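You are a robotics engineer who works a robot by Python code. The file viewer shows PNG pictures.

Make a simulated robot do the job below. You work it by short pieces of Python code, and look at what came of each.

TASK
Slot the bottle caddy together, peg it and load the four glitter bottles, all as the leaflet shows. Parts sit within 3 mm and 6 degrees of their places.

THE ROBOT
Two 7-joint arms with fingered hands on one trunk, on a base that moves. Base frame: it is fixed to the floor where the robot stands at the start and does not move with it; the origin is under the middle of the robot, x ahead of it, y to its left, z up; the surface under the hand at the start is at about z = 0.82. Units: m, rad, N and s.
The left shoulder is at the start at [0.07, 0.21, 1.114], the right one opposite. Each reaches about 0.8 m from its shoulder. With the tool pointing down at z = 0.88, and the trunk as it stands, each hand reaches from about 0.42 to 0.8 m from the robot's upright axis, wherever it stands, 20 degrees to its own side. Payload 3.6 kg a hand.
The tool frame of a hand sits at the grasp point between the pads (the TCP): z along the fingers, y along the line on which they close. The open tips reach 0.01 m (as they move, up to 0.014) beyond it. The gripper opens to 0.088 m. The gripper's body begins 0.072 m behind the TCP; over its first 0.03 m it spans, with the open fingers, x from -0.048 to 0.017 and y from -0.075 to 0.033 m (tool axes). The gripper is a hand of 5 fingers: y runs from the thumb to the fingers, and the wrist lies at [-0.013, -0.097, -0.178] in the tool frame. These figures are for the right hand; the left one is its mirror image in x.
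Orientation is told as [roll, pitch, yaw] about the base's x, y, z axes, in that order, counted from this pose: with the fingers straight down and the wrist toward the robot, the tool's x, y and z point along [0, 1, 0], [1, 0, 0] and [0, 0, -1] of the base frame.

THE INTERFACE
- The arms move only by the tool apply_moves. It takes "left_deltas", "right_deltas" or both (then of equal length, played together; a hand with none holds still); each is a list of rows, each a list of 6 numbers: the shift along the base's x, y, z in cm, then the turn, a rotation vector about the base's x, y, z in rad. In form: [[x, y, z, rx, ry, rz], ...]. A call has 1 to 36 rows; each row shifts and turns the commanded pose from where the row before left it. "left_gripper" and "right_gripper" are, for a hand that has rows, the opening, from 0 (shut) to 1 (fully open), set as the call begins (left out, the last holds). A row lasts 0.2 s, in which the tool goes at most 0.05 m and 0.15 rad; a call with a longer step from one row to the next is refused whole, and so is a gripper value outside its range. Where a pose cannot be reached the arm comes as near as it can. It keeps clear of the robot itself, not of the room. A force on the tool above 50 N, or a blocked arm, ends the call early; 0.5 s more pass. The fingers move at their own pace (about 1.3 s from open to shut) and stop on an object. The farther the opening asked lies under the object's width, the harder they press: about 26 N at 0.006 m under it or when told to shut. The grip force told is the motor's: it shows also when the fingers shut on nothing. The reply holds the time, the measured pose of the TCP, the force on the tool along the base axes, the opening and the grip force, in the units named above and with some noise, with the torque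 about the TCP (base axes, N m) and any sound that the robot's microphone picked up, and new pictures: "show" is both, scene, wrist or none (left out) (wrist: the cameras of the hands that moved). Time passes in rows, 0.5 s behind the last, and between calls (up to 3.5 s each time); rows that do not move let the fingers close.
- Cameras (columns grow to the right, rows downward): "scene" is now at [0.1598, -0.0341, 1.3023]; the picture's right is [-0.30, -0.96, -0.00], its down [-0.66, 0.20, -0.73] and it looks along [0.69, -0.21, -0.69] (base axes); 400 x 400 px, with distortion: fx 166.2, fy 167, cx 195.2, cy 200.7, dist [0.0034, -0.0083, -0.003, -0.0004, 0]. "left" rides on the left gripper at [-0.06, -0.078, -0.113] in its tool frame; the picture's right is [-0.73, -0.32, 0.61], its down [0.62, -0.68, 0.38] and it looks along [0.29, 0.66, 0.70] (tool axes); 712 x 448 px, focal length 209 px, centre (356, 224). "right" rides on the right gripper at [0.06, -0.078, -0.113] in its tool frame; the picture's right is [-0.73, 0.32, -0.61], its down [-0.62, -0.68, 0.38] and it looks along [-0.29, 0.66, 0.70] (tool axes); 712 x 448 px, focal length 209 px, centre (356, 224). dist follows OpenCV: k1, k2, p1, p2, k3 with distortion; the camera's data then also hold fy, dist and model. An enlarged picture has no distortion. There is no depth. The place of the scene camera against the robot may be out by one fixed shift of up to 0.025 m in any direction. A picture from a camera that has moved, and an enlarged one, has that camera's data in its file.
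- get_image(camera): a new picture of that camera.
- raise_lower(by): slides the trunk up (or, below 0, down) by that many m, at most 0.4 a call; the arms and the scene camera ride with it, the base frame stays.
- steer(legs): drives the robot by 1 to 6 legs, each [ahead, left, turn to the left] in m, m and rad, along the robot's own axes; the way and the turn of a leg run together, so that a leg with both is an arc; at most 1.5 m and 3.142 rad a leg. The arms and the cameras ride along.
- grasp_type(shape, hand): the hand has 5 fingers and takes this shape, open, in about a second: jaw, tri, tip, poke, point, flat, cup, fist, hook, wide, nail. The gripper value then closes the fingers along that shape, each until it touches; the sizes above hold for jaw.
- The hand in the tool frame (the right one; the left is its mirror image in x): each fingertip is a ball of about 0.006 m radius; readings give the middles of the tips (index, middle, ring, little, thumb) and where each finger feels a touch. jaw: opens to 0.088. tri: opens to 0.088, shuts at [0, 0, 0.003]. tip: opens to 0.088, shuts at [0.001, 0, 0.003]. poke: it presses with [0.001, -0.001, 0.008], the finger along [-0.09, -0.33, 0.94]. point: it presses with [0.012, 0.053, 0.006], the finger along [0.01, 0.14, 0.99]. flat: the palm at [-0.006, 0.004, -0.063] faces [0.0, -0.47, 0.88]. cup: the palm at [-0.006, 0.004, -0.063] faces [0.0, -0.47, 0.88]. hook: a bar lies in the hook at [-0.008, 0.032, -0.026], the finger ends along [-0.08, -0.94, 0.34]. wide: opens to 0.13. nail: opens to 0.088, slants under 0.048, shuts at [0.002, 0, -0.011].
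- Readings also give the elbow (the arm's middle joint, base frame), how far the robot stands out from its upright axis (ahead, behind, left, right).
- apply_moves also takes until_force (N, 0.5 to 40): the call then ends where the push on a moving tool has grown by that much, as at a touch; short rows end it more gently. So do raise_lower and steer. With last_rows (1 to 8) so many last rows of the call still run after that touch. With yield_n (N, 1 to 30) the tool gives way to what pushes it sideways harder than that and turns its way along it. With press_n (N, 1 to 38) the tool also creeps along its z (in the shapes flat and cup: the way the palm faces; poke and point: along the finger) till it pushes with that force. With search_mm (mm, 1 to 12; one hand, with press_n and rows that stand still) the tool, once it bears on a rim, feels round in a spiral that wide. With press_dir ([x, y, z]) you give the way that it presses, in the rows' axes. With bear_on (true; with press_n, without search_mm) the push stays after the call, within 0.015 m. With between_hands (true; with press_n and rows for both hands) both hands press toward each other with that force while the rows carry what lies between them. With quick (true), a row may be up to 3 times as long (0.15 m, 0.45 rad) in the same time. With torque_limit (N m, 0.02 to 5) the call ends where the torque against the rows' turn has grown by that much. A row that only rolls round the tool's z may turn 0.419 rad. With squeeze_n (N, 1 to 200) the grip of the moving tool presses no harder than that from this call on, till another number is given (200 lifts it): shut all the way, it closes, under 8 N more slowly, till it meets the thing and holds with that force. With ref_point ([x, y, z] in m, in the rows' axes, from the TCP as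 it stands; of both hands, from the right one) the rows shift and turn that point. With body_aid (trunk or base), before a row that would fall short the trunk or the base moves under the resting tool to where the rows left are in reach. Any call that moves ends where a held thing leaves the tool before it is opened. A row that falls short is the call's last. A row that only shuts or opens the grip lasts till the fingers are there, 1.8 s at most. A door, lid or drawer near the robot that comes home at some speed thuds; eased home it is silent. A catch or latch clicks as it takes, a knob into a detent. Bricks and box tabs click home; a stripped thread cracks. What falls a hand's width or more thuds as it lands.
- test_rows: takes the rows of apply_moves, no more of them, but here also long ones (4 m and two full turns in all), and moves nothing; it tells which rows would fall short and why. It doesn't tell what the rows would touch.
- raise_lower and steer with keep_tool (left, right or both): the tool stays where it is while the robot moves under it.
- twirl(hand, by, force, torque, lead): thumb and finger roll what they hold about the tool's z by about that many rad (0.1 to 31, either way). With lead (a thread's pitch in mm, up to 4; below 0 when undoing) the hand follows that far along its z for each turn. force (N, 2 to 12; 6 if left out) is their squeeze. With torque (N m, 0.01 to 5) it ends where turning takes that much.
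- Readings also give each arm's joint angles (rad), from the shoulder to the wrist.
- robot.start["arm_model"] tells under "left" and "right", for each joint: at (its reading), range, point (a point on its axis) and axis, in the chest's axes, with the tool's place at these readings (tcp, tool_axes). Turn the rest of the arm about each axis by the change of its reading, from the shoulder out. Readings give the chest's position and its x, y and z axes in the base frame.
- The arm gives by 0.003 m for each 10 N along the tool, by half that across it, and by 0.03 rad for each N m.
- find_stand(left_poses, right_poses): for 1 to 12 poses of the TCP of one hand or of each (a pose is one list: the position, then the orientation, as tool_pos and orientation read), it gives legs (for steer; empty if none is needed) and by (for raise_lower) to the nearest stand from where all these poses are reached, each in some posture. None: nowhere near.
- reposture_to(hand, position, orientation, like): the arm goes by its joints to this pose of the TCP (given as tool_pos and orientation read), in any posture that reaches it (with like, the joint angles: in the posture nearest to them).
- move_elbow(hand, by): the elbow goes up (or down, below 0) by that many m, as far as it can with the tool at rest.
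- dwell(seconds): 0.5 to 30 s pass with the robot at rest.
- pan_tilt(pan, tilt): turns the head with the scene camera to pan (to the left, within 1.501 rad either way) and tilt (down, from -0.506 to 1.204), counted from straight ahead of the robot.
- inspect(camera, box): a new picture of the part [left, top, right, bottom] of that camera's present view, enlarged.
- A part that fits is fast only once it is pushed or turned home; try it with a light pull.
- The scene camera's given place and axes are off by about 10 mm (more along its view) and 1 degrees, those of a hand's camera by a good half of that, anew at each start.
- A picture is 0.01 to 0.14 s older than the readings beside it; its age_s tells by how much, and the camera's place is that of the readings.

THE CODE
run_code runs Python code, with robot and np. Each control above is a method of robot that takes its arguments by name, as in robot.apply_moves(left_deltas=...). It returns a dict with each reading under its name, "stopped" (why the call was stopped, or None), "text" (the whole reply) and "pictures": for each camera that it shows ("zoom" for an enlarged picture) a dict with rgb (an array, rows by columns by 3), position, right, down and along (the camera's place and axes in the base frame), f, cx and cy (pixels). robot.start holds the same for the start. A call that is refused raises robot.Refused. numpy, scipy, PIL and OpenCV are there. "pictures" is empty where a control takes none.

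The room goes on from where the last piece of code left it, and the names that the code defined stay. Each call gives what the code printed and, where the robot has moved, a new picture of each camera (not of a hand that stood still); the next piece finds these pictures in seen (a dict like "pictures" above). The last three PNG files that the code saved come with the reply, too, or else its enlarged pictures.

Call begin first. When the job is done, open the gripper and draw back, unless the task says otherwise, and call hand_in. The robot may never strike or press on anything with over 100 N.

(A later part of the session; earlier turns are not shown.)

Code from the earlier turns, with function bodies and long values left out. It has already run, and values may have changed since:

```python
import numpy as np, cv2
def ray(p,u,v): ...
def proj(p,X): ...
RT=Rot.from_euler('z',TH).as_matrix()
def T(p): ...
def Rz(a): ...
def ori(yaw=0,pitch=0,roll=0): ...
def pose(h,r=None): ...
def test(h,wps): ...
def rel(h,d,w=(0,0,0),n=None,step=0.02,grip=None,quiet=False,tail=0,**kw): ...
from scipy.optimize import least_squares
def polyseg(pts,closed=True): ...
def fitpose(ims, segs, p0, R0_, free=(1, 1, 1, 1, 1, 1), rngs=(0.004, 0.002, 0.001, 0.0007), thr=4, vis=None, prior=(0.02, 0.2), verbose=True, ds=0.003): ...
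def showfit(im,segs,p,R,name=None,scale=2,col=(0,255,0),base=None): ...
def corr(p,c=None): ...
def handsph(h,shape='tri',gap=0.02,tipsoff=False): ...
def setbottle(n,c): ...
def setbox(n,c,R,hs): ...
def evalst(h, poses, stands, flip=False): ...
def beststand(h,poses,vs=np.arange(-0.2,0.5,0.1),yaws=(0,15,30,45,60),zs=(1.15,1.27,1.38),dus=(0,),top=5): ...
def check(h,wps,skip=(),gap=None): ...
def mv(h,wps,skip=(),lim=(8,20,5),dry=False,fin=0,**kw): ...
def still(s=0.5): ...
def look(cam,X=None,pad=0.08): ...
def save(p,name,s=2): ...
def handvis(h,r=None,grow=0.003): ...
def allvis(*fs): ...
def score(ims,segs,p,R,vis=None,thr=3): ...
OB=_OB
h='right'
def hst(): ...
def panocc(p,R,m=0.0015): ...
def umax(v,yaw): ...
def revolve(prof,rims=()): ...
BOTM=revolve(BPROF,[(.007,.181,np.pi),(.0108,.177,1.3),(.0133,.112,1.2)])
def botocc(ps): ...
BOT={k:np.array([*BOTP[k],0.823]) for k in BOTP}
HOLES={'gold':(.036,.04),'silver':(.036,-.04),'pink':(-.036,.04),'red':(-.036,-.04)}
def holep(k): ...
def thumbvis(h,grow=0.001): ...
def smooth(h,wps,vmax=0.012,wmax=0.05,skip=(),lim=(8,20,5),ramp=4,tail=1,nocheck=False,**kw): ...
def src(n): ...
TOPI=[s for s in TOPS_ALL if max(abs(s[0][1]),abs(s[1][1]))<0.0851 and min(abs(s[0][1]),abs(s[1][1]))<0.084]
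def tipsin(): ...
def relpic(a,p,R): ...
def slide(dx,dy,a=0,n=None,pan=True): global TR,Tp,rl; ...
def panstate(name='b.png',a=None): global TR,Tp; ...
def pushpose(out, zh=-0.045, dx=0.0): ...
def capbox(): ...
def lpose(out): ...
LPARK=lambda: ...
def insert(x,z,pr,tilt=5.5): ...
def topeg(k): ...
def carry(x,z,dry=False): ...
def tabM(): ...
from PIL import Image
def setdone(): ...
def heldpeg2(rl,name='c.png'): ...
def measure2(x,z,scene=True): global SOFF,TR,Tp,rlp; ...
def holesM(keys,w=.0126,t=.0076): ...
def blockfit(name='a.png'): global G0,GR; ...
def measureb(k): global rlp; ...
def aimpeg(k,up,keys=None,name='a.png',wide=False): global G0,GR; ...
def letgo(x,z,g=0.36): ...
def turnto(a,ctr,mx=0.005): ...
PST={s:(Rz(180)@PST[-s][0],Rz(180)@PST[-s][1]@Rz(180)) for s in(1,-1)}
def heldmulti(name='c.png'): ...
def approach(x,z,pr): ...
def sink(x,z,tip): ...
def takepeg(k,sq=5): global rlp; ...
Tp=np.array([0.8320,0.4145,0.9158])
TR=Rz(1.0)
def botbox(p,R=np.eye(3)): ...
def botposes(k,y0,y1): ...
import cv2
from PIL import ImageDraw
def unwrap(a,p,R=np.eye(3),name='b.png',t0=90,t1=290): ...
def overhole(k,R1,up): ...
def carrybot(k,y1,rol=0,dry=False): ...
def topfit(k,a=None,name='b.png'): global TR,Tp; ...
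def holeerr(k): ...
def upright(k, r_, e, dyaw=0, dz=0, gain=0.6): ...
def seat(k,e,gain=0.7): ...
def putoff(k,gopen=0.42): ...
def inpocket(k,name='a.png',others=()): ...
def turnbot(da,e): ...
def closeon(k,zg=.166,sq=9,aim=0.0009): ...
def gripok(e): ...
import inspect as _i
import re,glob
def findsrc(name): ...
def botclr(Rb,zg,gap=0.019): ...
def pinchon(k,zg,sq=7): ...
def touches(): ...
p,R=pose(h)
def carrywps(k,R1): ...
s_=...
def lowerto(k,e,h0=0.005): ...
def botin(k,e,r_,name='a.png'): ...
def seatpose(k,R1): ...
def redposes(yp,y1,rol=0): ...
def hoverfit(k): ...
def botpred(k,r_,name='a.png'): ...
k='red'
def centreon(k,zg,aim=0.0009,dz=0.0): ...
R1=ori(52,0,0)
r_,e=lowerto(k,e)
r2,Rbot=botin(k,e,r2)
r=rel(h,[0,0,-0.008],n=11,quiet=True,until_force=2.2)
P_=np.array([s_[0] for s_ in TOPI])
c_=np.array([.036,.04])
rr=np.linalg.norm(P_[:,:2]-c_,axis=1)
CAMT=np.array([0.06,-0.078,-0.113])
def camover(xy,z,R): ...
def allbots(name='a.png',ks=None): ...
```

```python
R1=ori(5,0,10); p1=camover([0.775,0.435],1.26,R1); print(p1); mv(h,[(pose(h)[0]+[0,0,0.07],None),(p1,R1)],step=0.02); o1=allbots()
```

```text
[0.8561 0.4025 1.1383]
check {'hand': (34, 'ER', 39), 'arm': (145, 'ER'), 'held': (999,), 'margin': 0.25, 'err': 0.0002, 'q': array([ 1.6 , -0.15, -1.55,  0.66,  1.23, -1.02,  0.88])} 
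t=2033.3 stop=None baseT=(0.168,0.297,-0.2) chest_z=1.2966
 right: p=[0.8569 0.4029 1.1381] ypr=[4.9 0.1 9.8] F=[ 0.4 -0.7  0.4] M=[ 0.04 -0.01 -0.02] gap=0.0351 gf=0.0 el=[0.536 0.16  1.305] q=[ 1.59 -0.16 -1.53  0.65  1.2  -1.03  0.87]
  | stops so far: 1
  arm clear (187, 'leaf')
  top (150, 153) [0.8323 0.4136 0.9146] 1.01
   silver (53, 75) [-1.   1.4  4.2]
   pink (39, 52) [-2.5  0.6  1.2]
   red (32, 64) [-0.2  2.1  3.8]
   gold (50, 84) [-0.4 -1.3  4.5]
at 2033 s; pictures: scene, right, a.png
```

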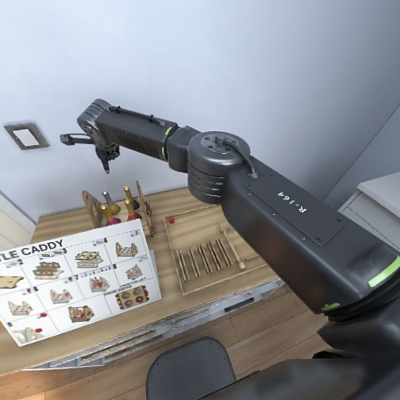

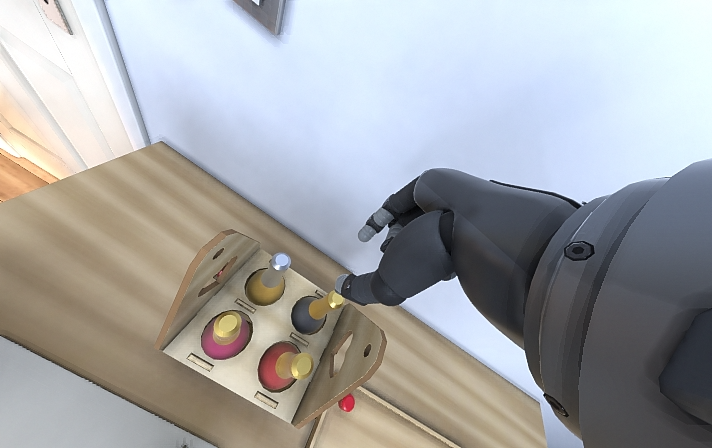

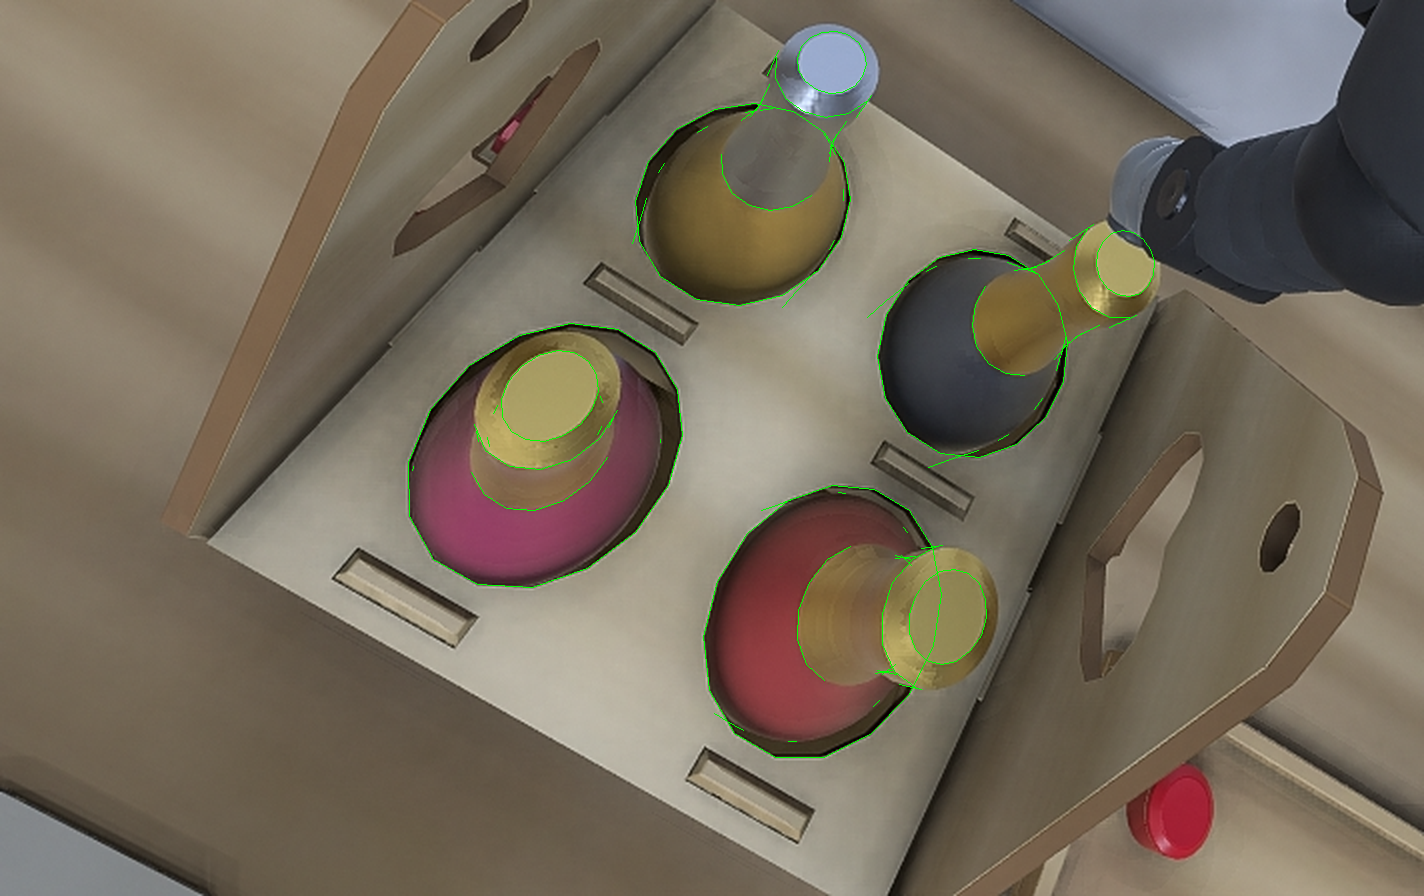

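```python
def gapview(k,name):
    c=Tp+TR@[HOLES[k][0],HOLES[k][1],0]; a=look(h,np.array([c+[dx,dy,0] for dx in(-.035,.035) for dy in(-.035,.035)]),pad=0.004)
    hp=[(s_[0],s_[1]) for s_ in TOPI if np.linalg.norm(np.array(s_[0])[:2]-HOLES[k])<0.035]
    vis=allvis(botocc([holep(i) for i in BOT]),handvis(h))
    p,R=fitpose([a],hp,Tp,TR,vis=vis,verbose=False,ds=0.001,rngs=(.002,.001),free=(1,1,0,0,0,0),prior=(0.01,0.02)); c=p+R@[HOLES[k][0],HOLES[k][1],0]
    g=np.arange(-0.034,0.034,0.00008); U,V=np.meshgrid(-g,-g,indexing='ij'); zc=holep(k)[2]+0.058
    X=np.c_[c[0]+U.ravel(),c[1]+V.ravel(),np.full(U.size,zc)]
    q=np.array(proj(corr(a),X@RT.T)).reshape(len(g),len(g),2).astype(np.float32)
    rgb=cv2.remap(a['rgb'],q[...,0],q[...,1],cv2.INTER_CUBIC); rgb=(255*(rgb/255.)**0.6).astype(np.uint8); im=Image.fromarray(rgb); d=ImageDraw.Draw(im); n=len(g)/2; r=0.0268/0.00008
    for t in np.arange(0,360,6): d.arc([n-r,n-r,n+r,n+r],t,t+1.5,fill=(0,255,0))
    im.save(name); print('camera off axis',((T(a['position'])-c)*1000).round(0))
gapview('pink','a.png')
```

```text
camera off axis [-19. -17. 344.]
at 2033 s; pictures: a.png
```

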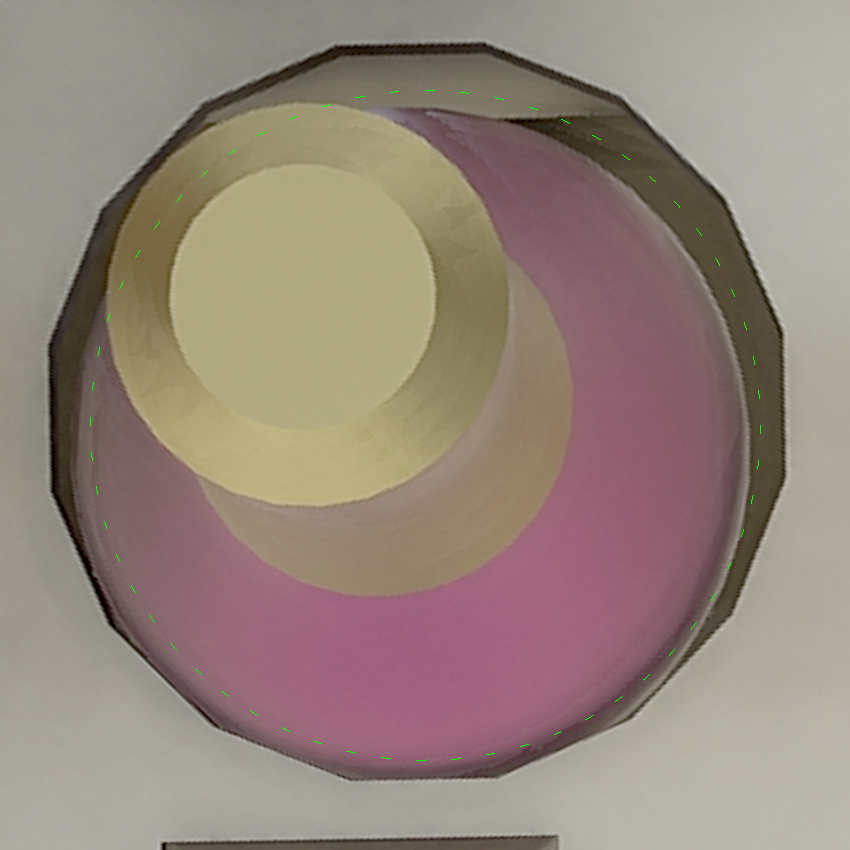

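```python
for j in BOT: BOT[j]=holep(j); setbottle(j,BOT[j])
Ra=ori(50,0,0)
mv(h,[(np.array([0.80,0.30,1.17]),ori(25,0,5)),(np.array([0.74,0.10,1.10]),Ra),(np.array([0.70,0.02,0.97]),Ra)],step=0.025)
aR1=look(h,np.array([[0.49,0.012,0.835],[0.74,0.012,0.835]]),pad=0.03); save(aR1,'a.png',2)
```

```text
check {'hand': (77, 'ER', 39), 'arm': (191, 'leaf'), 'held': (999,), 'margin': 0.3, 'err': 0.0002, 'q': array([ 1.16,  1.11, -1.5 ,  1.62,  1.7 , -0.7 , -0.54])} 
t=2038.1 stop=None baseT=(0.168,0.297,-0.2) chest_z=1.2959
 right: p=[0.6989 0.0182 0.9694] ypr=[50.  -0.1  0.1] F=[ 0.1 -0.3 -0.5] M=[-0.02  0.02 -0.03] gap=0.0351 gf=0.1 el=[ 0.392 -0.177  1.234] q=[ 1.18  1.11 -1.52  1.61  1.71 -0.69 -0.54]
  | stops so far: 1
  arm clear (274, 'tray')
at 2038 s; pictures: scene, right, a.png
```

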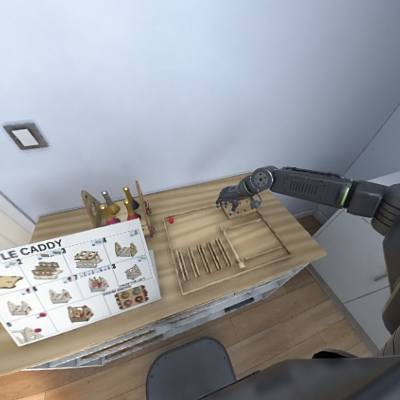

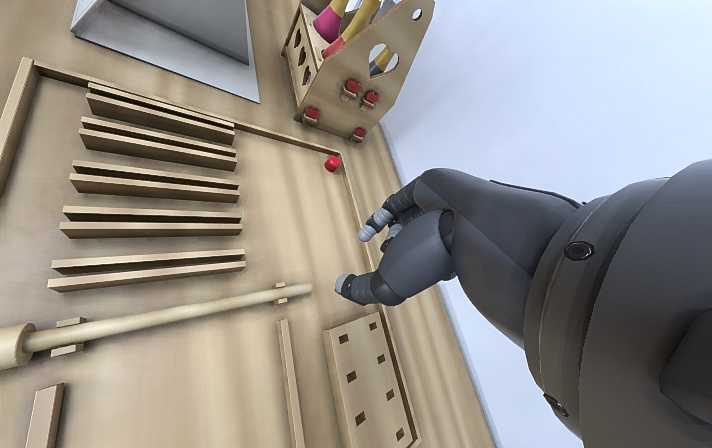

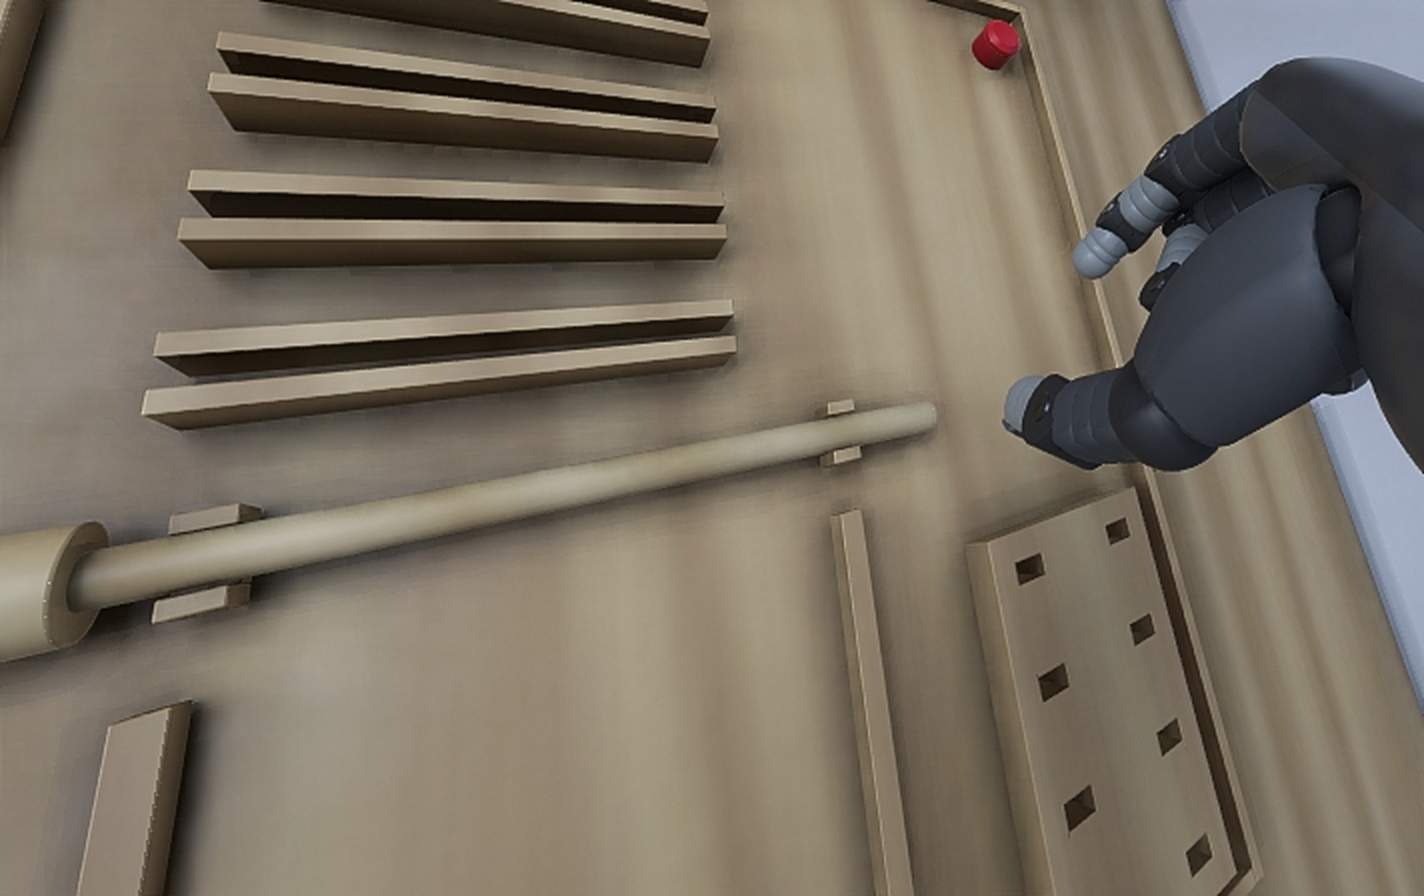

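```python
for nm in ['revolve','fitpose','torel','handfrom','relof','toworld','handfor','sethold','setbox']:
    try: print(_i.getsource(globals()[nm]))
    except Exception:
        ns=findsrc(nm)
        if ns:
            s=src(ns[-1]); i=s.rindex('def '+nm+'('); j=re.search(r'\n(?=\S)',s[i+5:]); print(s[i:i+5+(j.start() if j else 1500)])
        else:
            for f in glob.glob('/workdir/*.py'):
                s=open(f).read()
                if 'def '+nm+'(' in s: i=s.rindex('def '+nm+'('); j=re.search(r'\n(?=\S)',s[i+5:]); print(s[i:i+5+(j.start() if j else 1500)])
Ra=ori(20,0,0); mv(h,(np.array([0.60,-0.06,0.97]),Ra),step=0.025)
RX=np.array([[0.485,0.012,0.835],[0.74,0.012,0.835]])
aR2=look(h,RX,pad=0.02); save(aR2,'a.png',2)
Ra=ori(50,0,0); mv(h,(np.array([0.62,0.08,0.95]),Ra),step=0.025)
aR3=look(h,RX,pad=0.02) or look(h); save(aR3,'b.png',2)
```

```text
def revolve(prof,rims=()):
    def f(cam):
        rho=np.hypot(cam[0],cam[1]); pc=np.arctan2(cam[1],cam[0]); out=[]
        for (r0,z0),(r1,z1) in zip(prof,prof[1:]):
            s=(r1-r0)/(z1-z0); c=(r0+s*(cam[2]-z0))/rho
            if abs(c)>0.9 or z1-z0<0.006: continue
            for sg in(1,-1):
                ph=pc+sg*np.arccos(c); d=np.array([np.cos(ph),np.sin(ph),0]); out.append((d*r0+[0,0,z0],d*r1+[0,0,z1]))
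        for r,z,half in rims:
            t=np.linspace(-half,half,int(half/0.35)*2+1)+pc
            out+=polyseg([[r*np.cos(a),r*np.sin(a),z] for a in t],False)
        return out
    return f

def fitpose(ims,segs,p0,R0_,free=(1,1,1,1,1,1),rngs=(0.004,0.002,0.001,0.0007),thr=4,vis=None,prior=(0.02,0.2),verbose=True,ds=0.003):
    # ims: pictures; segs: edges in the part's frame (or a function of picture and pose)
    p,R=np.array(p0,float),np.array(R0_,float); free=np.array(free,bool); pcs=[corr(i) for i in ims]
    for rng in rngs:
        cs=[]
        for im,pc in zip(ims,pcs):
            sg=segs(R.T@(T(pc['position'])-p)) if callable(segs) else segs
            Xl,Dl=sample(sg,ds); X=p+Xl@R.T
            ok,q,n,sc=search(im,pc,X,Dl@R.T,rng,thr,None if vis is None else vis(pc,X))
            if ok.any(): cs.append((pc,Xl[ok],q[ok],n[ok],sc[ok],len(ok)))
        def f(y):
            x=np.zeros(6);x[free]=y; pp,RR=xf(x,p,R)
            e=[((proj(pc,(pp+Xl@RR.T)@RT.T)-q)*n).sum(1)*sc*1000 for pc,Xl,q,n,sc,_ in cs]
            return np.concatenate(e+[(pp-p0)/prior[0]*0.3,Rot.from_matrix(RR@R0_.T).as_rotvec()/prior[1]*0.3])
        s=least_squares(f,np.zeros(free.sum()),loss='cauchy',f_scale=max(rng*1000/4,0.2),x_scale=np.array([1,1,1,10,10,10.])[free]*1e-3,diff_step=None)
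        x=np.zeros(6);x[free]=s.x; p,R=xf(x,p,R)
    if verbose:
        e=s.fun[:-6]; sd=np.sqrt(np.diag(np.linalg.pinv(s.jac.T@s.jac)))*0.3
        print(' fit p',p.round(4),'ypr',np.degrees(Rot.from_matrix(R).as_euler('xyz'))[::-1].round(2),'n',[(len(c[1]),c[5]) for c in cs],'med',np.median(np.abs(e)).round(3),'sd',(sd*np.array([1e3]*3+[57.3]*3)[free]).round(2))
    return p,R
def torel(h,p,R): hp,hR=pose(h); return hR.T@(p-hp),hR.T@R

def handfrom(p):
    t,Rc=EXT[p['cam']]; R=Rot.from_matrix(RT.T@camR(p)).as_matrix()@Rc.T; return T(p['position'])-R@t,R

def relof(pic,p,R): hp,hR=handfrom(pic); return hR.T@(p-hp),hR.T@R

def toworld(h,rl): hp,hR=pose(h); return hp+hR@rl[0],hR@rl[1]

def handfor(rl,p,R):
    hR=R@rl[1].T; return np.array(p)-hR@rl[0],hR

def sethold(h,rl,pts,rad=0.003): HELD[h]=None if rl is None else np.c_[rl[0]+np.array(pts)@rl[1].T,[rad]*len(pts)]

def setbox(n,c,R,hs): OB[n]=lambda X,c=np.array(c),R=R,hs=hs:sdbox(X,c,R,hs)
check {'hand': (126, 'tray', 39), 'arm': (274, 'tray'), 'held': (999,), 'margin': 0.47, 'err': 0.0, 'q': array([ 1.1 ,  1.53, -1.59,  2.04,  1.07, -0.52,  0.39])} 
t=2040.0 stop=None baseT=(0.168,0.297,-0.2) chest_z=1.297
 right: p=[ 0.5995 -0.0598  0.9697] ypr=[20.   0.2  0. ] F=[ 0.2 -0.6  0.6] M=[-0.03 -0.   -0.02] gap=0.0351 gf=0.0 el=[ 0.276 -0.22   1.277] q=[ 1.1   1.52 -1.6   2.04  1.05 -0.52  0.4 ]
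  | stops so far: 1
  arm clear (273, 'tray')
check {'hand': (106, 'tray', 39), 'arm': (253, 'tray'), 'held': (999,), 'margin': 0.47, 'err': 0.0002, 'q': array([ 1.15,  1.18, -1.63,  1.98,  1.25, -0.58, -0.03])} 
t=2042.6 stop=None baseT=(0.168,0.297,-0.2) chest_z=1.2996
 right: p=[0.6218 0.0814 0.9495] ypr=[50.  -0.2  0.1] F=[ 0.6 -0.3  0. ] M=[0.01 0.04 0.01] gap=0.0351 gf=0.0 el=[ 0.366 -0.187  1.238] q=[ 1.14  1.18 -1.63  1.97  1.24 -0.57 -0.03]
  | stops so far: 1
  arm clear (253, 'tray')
at 2043 s; pictures: scene, right, a.png, b.png
```

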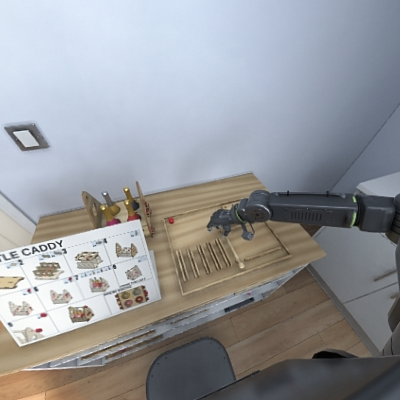

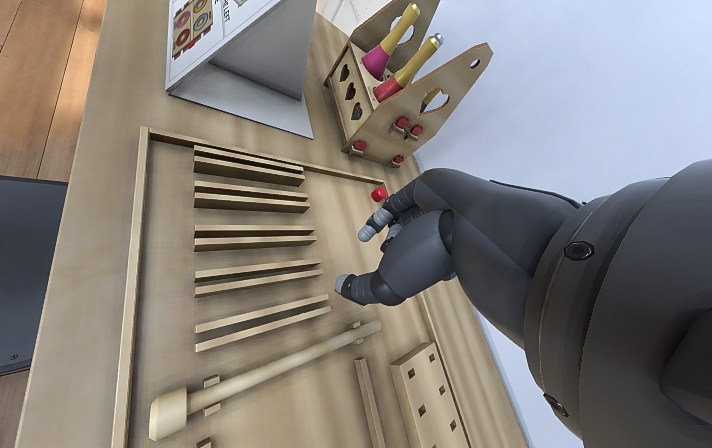

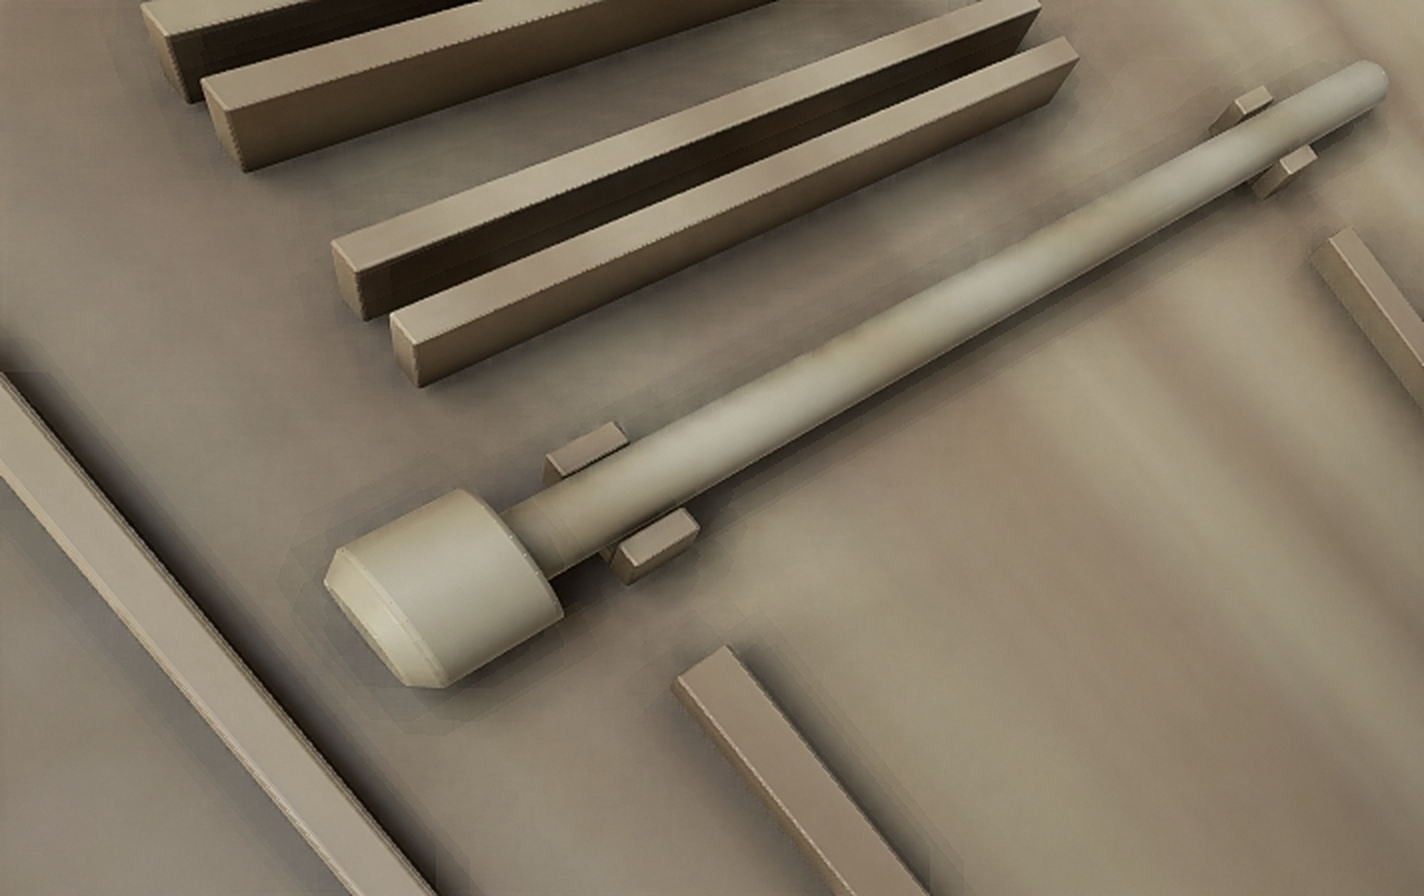

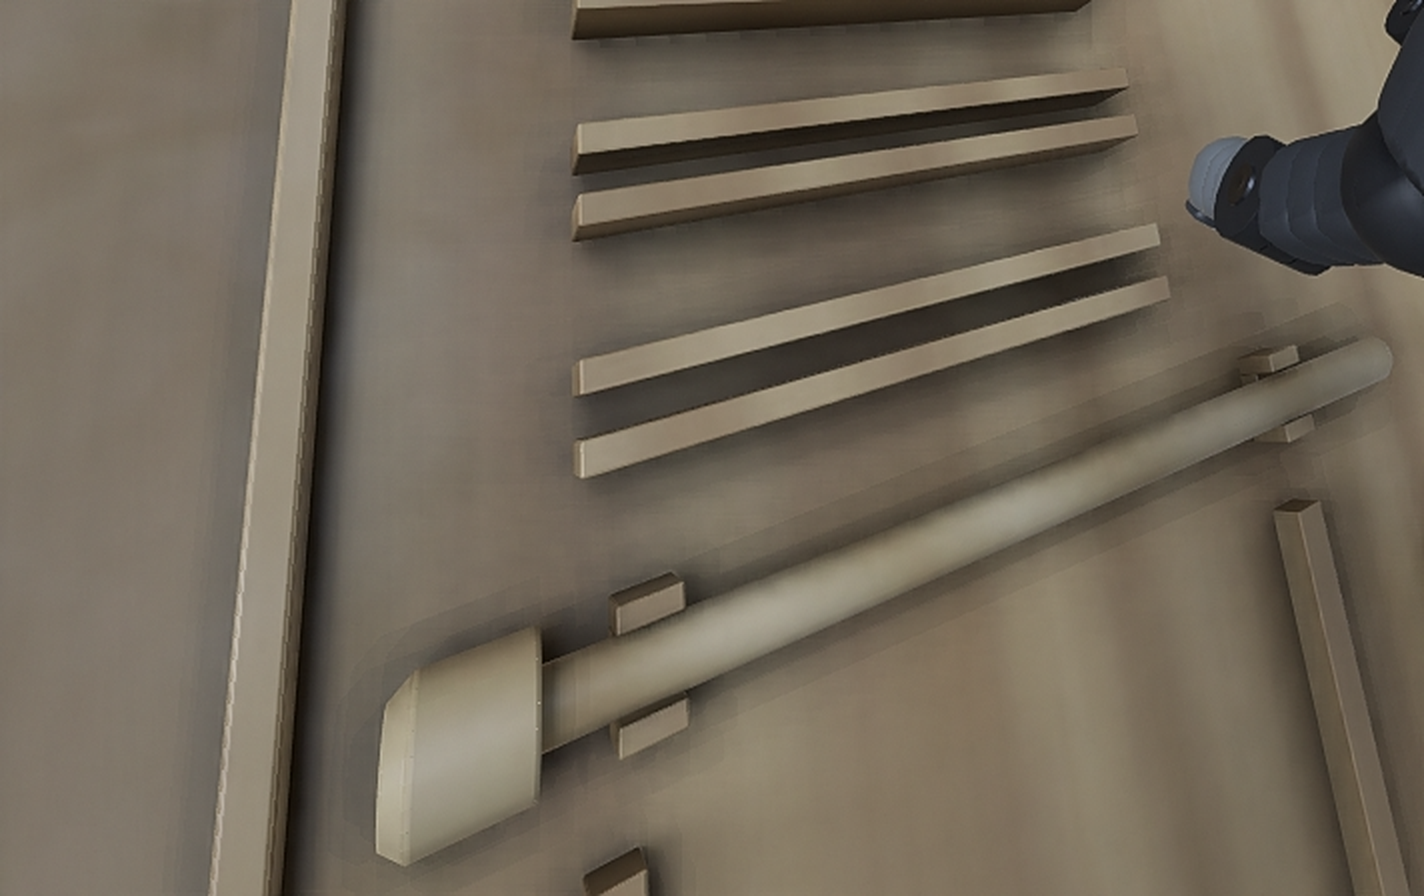

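```python
def rayT(a,px,s=2):
    pc=corr(a); d=ray(pc,np.array(px,float)/s); d=d[1] if isinstance(d,tuple) else d
    d=T(np.ravel(d)); return T(pc['position']),d/np.linalg.norm(d)
def l2l(o,d,p,ax):
    n=np.cross(d,ax); n/=np.linalg.norm(n); t=np.linalg.lstsq(np.c_[ax,-d],o-p,rcond=None)[0]; return abs((o-p)@n),t[0]
sh=[(aR2,[(503,513),(1357,62),(552,577),(1380,100)]),(aR3,[(542,661),(1372,337),(542,753),(1386,377)]),(aR1,[(92,549),(926,401),(82,612),(931,430)])]
hd=[(aR2,[(341,548),(463,488),(445,688),(563,616)]),(aR3,[(412,672),(535,626),(406,865),(536,802)])]
def axs(x): ax=np.array([1,x[2],x[3]]); return np.array([0.5,x[0],x[1]]),ax/np.linalg.norm(ax)
def f(x): p,ax=axs(x); return [(l2l(*rayT(a,q),p,ax)[0]-x[4])*1000 for a,qs in sh for q in qs]+[(l2l(*rayT(a,q),p,ax)[0]-x[5])*1000 for a,qs in hd for q in qs]
s_=least_squares(f,[0.012,0.836,0,0,.006,.011],x_scale=1e-3); print(s_.x,s_.fun.round(2)); p,ax=axs(s_.x)
for nm,a,qs in [('head',aR2,hd[0][1]),('head',aR3,hd[1][1]),('end',aR2,[(324,583),(410,686)]),('end',aR3,[(385,704),(377,851)]),('tip',aR2,[(1357,62),(1380,100)]),('tip',aR3,[(1372,337),(1386,377)]),('tip',aR1,[(926,401),(931,430)]),('rest',aR3,[(614,600),(676,574),(622,757),(688,722),(1255,357),(1295,346)])]:
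    print(nm,[np.round(np.array(l2l(*rayT(a,q),p,ax))*1000,1).tolist() for q in qs])
```

```text
Traceback (most recent call last):
  File "code380", line 10, in <module>
    s_=least_squares(f,[0.012,0.836,0,0,.006,.011],x_scale=1e-3); print(s_.x,s_.fun.round(2)); p,ax=axs(s_.x)
  File "code380", line 9, in f
    def f(x): p,ax=axs(x); return [(l2l(*rayT(a,q),p,ax)[0]-x[4])*1000 for a,qs in sh for q in qs]+[(l2l(*rayT(a,q),p,ax)[0]-x[5])*1000 for a,qs in hd for q in qs]
                                         ~~~~^^^^^
  File "code380", line 2, in rayT
    pc=corr(a); d=ray(pc,np.array(px,float)/s); d=d[1] if isinstance(d,tuple) else d
                  ~~~^^^^^^^^^^^^^^^^^^^^^^^^^
TypeError: ray() missing 1 required positional argument: 'v'
at 2043 s; pictures: none, as the robot has not moved
```

```python
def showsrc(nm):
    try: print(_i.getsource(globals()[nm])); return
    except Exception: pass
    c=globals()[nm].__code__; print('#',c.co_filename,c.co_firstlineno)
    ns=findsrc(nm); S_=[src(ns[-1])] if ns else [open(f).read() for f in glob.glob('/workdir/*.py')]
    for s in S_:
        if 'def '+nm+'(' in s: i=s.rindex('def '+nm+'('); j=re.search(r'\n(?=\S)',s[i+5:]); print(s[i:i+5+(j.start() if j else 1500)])
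showsrc('ray'); showsrc('proj')
def rayT(a,px,s=2):
    pc=corr(a); d=ray(pc,px[0]/s,px[1]/s); d=d[1] if isinstance(d,tuple) else d
    d=T(np.ravel(d)); return T(pc['position']),d/np.linalg.norm(d)
s_=least_squares(f,[0.012,0.836,0,0,.006,.011],x_scale=1e-3); print(s_.x,s_.fun.round(2)); p,ax=axs(s_.x)
for nm,a,qs in [('head',aR2,hd[0][1]),('head',aR3,hd[1][1]),('end',aR2,[(324,583),(410,686)]),('end',aR3,[(385,704),(377,851)]),('tip',aR2,[(1357,62),(1380,100)]),('tip',aR3,[(1372,337),(1386,377)]),('tip',aR1,[(926,401),(931,430)]),('rest',aR3,[(614,600),(676,574),(622,757),(688,722),(1255,357),(1295,346)])]:
    print(nm,[np.round(np.array(l2l(*rayT(a,q),p,ax))*1000,1).tolist() for q in qs])
```

```text
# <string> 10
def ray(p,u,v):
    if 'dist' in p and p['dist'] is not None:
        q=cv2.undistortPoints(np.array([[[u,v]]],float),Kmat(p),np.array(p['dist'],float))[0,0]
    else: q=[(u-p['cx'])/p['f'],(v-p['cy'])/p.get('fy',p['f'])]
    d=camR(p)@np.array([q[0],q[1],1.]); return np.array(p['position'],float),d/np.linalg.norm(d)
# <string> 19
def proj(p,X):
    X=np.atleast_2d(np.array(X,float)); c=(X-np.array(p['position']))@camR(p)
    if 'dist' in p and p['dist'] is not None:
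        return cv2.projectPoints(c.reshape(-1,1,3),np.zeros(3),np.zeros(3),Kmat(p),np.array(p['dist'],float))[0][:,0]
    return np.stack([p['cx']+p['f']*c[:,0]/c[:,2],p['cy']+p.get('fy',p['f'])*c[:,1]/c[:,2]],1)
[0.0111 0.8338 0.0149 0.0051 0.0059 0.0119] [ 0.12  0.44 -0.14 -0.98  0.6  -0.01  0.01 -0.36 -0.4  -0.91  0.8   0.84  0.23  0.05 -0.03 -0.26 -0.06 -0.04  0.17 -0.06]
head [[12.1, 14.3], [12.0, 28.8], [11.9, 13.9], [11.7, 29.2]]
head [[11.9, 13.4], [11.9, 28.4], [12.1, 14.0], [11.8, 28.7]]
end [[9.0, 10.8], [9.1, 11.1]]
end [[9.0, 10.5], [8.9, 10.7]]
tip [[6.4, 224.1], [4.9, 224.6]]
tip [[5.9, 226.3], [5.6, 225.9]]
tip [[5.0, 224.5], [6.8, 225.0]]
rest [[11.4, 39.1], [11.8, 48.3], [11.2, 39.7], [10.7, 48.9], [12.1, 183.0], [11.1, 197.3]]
at 2043 s; pictures: none, as the robot has not moved
```

```python
RODL=0.198
def rodm(cam):   # z along the rod from the head's inner face to the tip
    out=revolve([(.006,0.002),(.006,RODL-0.003)])(cam)+revolve([(.012,-0.015),(.012,0.0)])(cam)
    pc=np.arctan2(cam[1],cam[0]); t=np.linspace(-1.3,1.3,9)+pc
    out+=polyseg([[.012*np.cos(a),.012*np.sin(a),0] for a in t],False)
    return out
def Rax(ax):
    z=np.array(ax,float)/np.linalg.norm(ax); y=np.cross(z,[0,0,1.]); y/=np.linalg.norm(y); return np.c_[np.cross(y,z),y,z]
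RODp=p+ax*0.0288; RODR=Rax(ax); print(RODp,ax)
for nm,a in(('a.png',aR2),('b.png',aR3)):
    p_,R_=fitpose([a],rodm,RODp,RODR,free=(1,1,1,0,1,1),thr=3,ds=0.002,rngs=(.002,.001),prior=(0.003,0.02)); print(R_[:,2]); showfit(a,rodm,p_,R_,nm)
def tri2(obs):
    A=np.zeros((3,3)); b=np.zeros(3)
    for a,q in obs:
        o,d=rayT(a,q); M=np.eye(3)-np.outer(d,d); A+=M; b+=M@o
    return np.linalg.solve(A,b)
print('rail top near corner',tri2([(aR2,(420,347)),(aR3,(585,477))]),tri2([(aR2,(1079,58)),(aR3,(1169,297))]))
print('right rail',tri2([(aR2,(730,646)),(aR3,(640,848))]))
print(np.round(handsph('right','tri',0.02)*1000))
Rp=ori(90.85,0,0); pP=RODp+ax*0.045+[0,0,0.003]
keep=OB['tray']
beststand(h,[(pP+[0,0,0.006],Rp),(pP+[0,0,0.12],Rp)],vs=np.arange(-0.1,0.4,0.1),yaws=(0,20,40,60),zs=(1.15,1.27,1.38),dus=(0,0.1))
Ri=ori(1.1,0,0); ins=[(np.array([0.828,v_,1.047]),Ri) for v_ in(0.68,0.526,0.44,0.37)]
beststand(h,ins,vs=np.arange(0.3,0.75,0.075),yaws=(0,15,30,45),zs=(1.2,1.3,1.39))
```

```text
[0.5288 0.0115 0.8339] [0.9999 0.0149 0.0051]
 fit p [0.5289 0.0117 0.8341] ypr [-179.3   -89.61    0.26] n [(212, 212)] med 0.039 sd [0.27 0.22 1.26 0.63 0.11]
[0.9998 0.0167 0.0067]
 fit p [0.529  0.0112 0.8318] ypr [-179.41  -89.44    0.44] n [(206, 212)] med 0.107 sd [0.18 0.31 1.51 0.67 0.13]
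[0.9998 0.018  0.0098]
rail top near corner [0.5341 0.044  0.8402] [0.6541 0.0471 0.8413]
right rail [ 0.5444 -0.0168  0.8231]
[[ -13.  -47. -112.   36.]
 [ -13.  -66. -137.   36.]
 [ -13.  -97. -178.   48.]
 [  66.  -88. -121.   24.]
 [  30.  -70. -115.   14.]
 [   0.  -25.  -88.   20.]
 [ -28.  -25.  -88.   20.]
 [   0.    0.  -75.   18.]
 [ -28.    0.  -75.   18.]
 [   4.   22.  -62.   13.]
 [ -15.   22.  -62.   13.]
 [ -34.   22.  -62.   13.]
 [   6.  -22.  -66.   12.]
 [   5.  -24.  -54.   12.]
 [   4.  -26.  -42.   12.]
 [   3.  -26.  -32.    8.]
 [   2.  -25.  -20.    8.]
 [   0.  -24.   -8.    8.]
 [   5.   28.  -55.    8.]
 [   5.   29.  -44.    8.]
 [   5.   30.  -32.    8.]
 [   5.   31.  -21.    8.]
 [   5.   24.   -4.    7.]
 [   5.   16.    5.    7.]
 [  -9.   28.  -55.    8.]
 [  -9.   29.  -44.    8.]
 [  -9.   30.  -32.    8.]
 [  -9.   31.  -21.    8.]
 [  -9.   24.   -4.    7.]
 [  -9.   16.    5.    7.]
 [ -23.   28.  -55.    8.]
 [ -23.   28.  -45.    8.]
 [ -23.   28.  -35.    8.]
 [ -23.   16.  -35.    8.]
 [ -23.    3.  -35.    8.]
 [ -36.   28.  -55.    8.]
 [ -36.   28.  -49.    8.]
 [ -36.   28.  -43.    8.]
 [ -36.   16.  -43.    8.]
 [ -36.    3.  -43.    8.]
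 [   0.  -16.    5.    8.]]
(np.float64(0.079), 0.1, 0, 1.15) margin [0.53 0.5 ] clear [145. 259.] score 50.0
(np.float64(0.081), 0.0, 0, 1.27) margin [0.53 0.61] clear [145. 259.] score 50.0
(np.float64(0.081), 0.0, 0, 1.15) margin [0.6  0.54] clear [145. 259.] score 50.0
(np.float64(0.079), 0.1, 0, 1.27) margin [0.66 0.54] clear [145. 259.] score 50.0
(np.float64(0.077), 0.2, 0, 1.27) margin [0.54 0.55] clear [145. 259.] score 50.0
(np.float64(0.166), 0.675, 0, 1.39) margin [0.5  0.61 0.54 0.62] clear [122. 113. 112. 112.] score 50.0
(np.float64(0.166), 0.675, 0, 1.3) margin [0.48 0.58 0.54 0.6 ] clear [122. 113. 113. 112.] score 48.0
(np.float64(0.157), 0.525, 15, 1.39) margin [0.42 0.53 0.51 0.52] clear [122. 113. 120. 116.] score 42.0
(np.float64(0.166), 0.675, 0, 1.2) margin [0.41 0.49 0.5  0.52] clear [119. 113. 111. 108.] score 41.0
(np.float64(0.156), 0.6, 15, 1.39) margin [0.5  0.56 0.51 0.39] clear [123. 113. 120. 116.] score 39.0
at 2043 s; pictures: a.png, b.png
```

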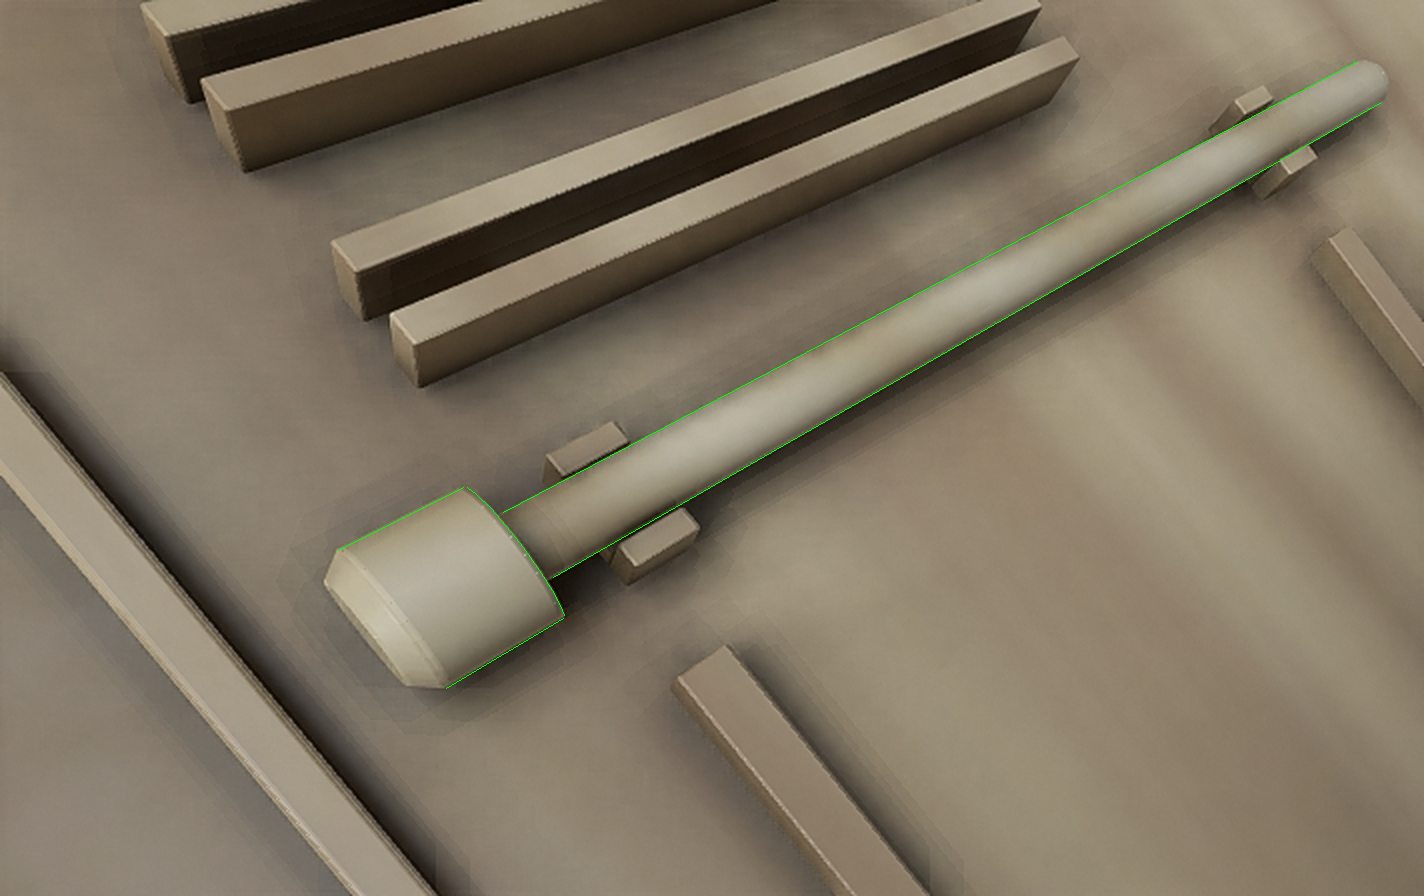

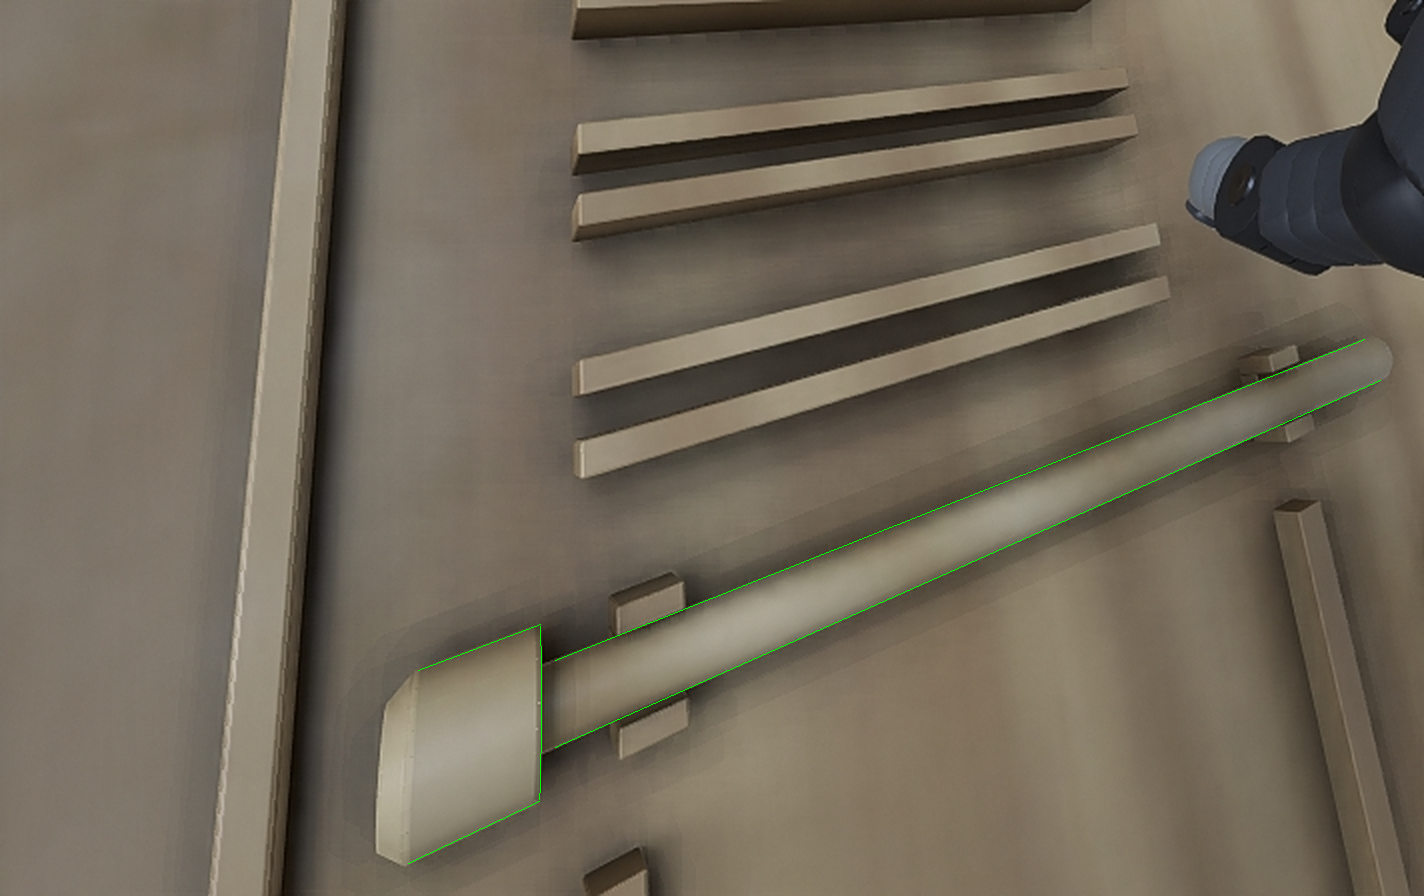

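```python
setbox('rail',[0.594,0.0545,0.832],Rz(1.2),[0.061,0.009,0.0095])
sts=[(0.168,0.297,0,1.3),(0.168,0.297,0,1.2),(0.12,0.25,0,1.25),(0.08,0.2,0,1.27),(0.1,0.3,0,1.25)]
sc,mg,cl,Q=evalst(h,[(pP+[0,0,0.006],Rp),(pP+[0,0,0.12],Rp)],sts)
for i,s_ in enumerate(sts): print(s_,mg[i].round(2),cl[i].round(2),Q[i][0].round(2))
sts=[(round(umax(v_,y_),3),v_,y_,z_) for v_ in(.4,.45,.5,.55) for y_ in(10,20,30) for z_ in(1.33,1.39)]
sc,mg,cl,Q=evalst(h,ins,sts)
for i in np.argsort(-sc.min(1))[:10]: print(sts[i],mg[i].round(2),cl[i].round(2),Q[i][1].round(2))
print(check(h,[(pP+[0,0,0.10],Rp),(pP+[0,0,0.003],Rp)],skip=('tray',),gap=0.02),test(h,[(pP+[0,0,0.10],Rp),(pP+[0,0,0.003],Rp)]).split('\n')[0])
```

```text
(0.168, 0.297, 0, 1.3) [0.39 0.23] [0.15 0.26] [ 1.22  1.06 -2.04  1.5   2.38 -0.68 -1.79]
(0.168, 0.297, 0, 1.2) [0.24 0.13] [0.15 0.26] [ 1.69  1.19 -2.33  1.75  2.34 -0.75 -1.6 ]
(0.12, 0.25, 0, 1.25) [0.48 0.37] [0.15 0.26] [ 1.33  0.97 -1.99  1.52  2.28 -0.74 -1.55]
(0.08, 0.2, 0, 1.27) [0.55 0.55] [0.15 0.26] [ 1.07  0.8  -1.6   1.33  2.03 -0.86 -1.4 ]
(0.1, 0.3, 0, 1.25) [0.47 0.35] [0.15 0.26] [ 1.3   0.98 -1.95  1.33  2.38 -0.88 -1.72]
(0.154, 0.5, 20, 1.39) [0.44 0.5  0.53 0.46] [0.12 0.11 0.12 0.12] [ 1.51  0.56 -2.04  1.36  0.88 -0.91  1.55]
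(0.161, 0.55, 10, 1.33) [0.4  0.49 0.53 0.52] [0.12 0.11 0.12 0.12] [ 1.66  0.46 -2.08  1.38  1.04 -0.89  1.41]
(0.154, 0.5, 20, 1.33) [0.39 0.46 0.49 0.43] [0.12 0.11 0.12 0.12] [ 1.69  0.59 -2.1   1.45  1.01 -0.95  1.52]
(0.161, 0.55, 10, 1.39) [0.36 0.55 0.54 0.6 ] [0.12 0.11 0.12 0.12] [ 1.49  0.43 -2.01  1.28  0.91 -0.86  1.42]
(0.153, 0.55, 20, 1.39) [0.49 0.5  0.51 0.36] [0.12 0.11 0.12 0.12] [ 1.47  0.72 -1.96  1.44  0.82 -0.91  1.48]
(np.float64(0.149), 0.45, 30, 1.39) [0.46 0.45 0.46 0.34] [0.12 0.11 0.12 0.12] [ 1.52  0.7  -2.05  1.42  0.86 -0.97  1.64]
(0.153, 0.55, 20, 1.33) [0.4  0.45 0.46 0.32] [0.12 0.11 0.12 0.12] [ 1.65  0.75 -2.04  1.54  0.94 -0.96  1.44]
(np.float64(0.149), 0.45, 30, 1.33) [0.36 0.41 0.42 0.29] [0.12 0.11 0.12 0.12] [ 1.71  0.72 -2.14  1.51  0.98 -1.01  1.6 ]
(np.float64(0.148), 0.5, 30, 1.39) [0.46 0.48 0.39 0.22] [0.12 0.11 0.12 0.12] [ 1.55  0.83 -2.09  1.52  0.82 -0.93  1.63]
(np.float64(0.15), 0.4, 30, 1.33) [0.21 0.38 0.4  0.4 ] [0.12 0.11 0.12 0.12] [ 1.67  0.58 -2.08  1.38  1.03 -1.04  1.6 ]
{'hand': (2, 'rail', 22), 'arm': (144, 'tray'), 'held': (999,), 'margin': 0.5, 'err': 0.0002, 'q': array([ 0.92,  1.09, -1.61,  1.5 ,  2.1 , -0.79, -1.63])} every row is in reach
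at 2043 s; pictures: scene
```

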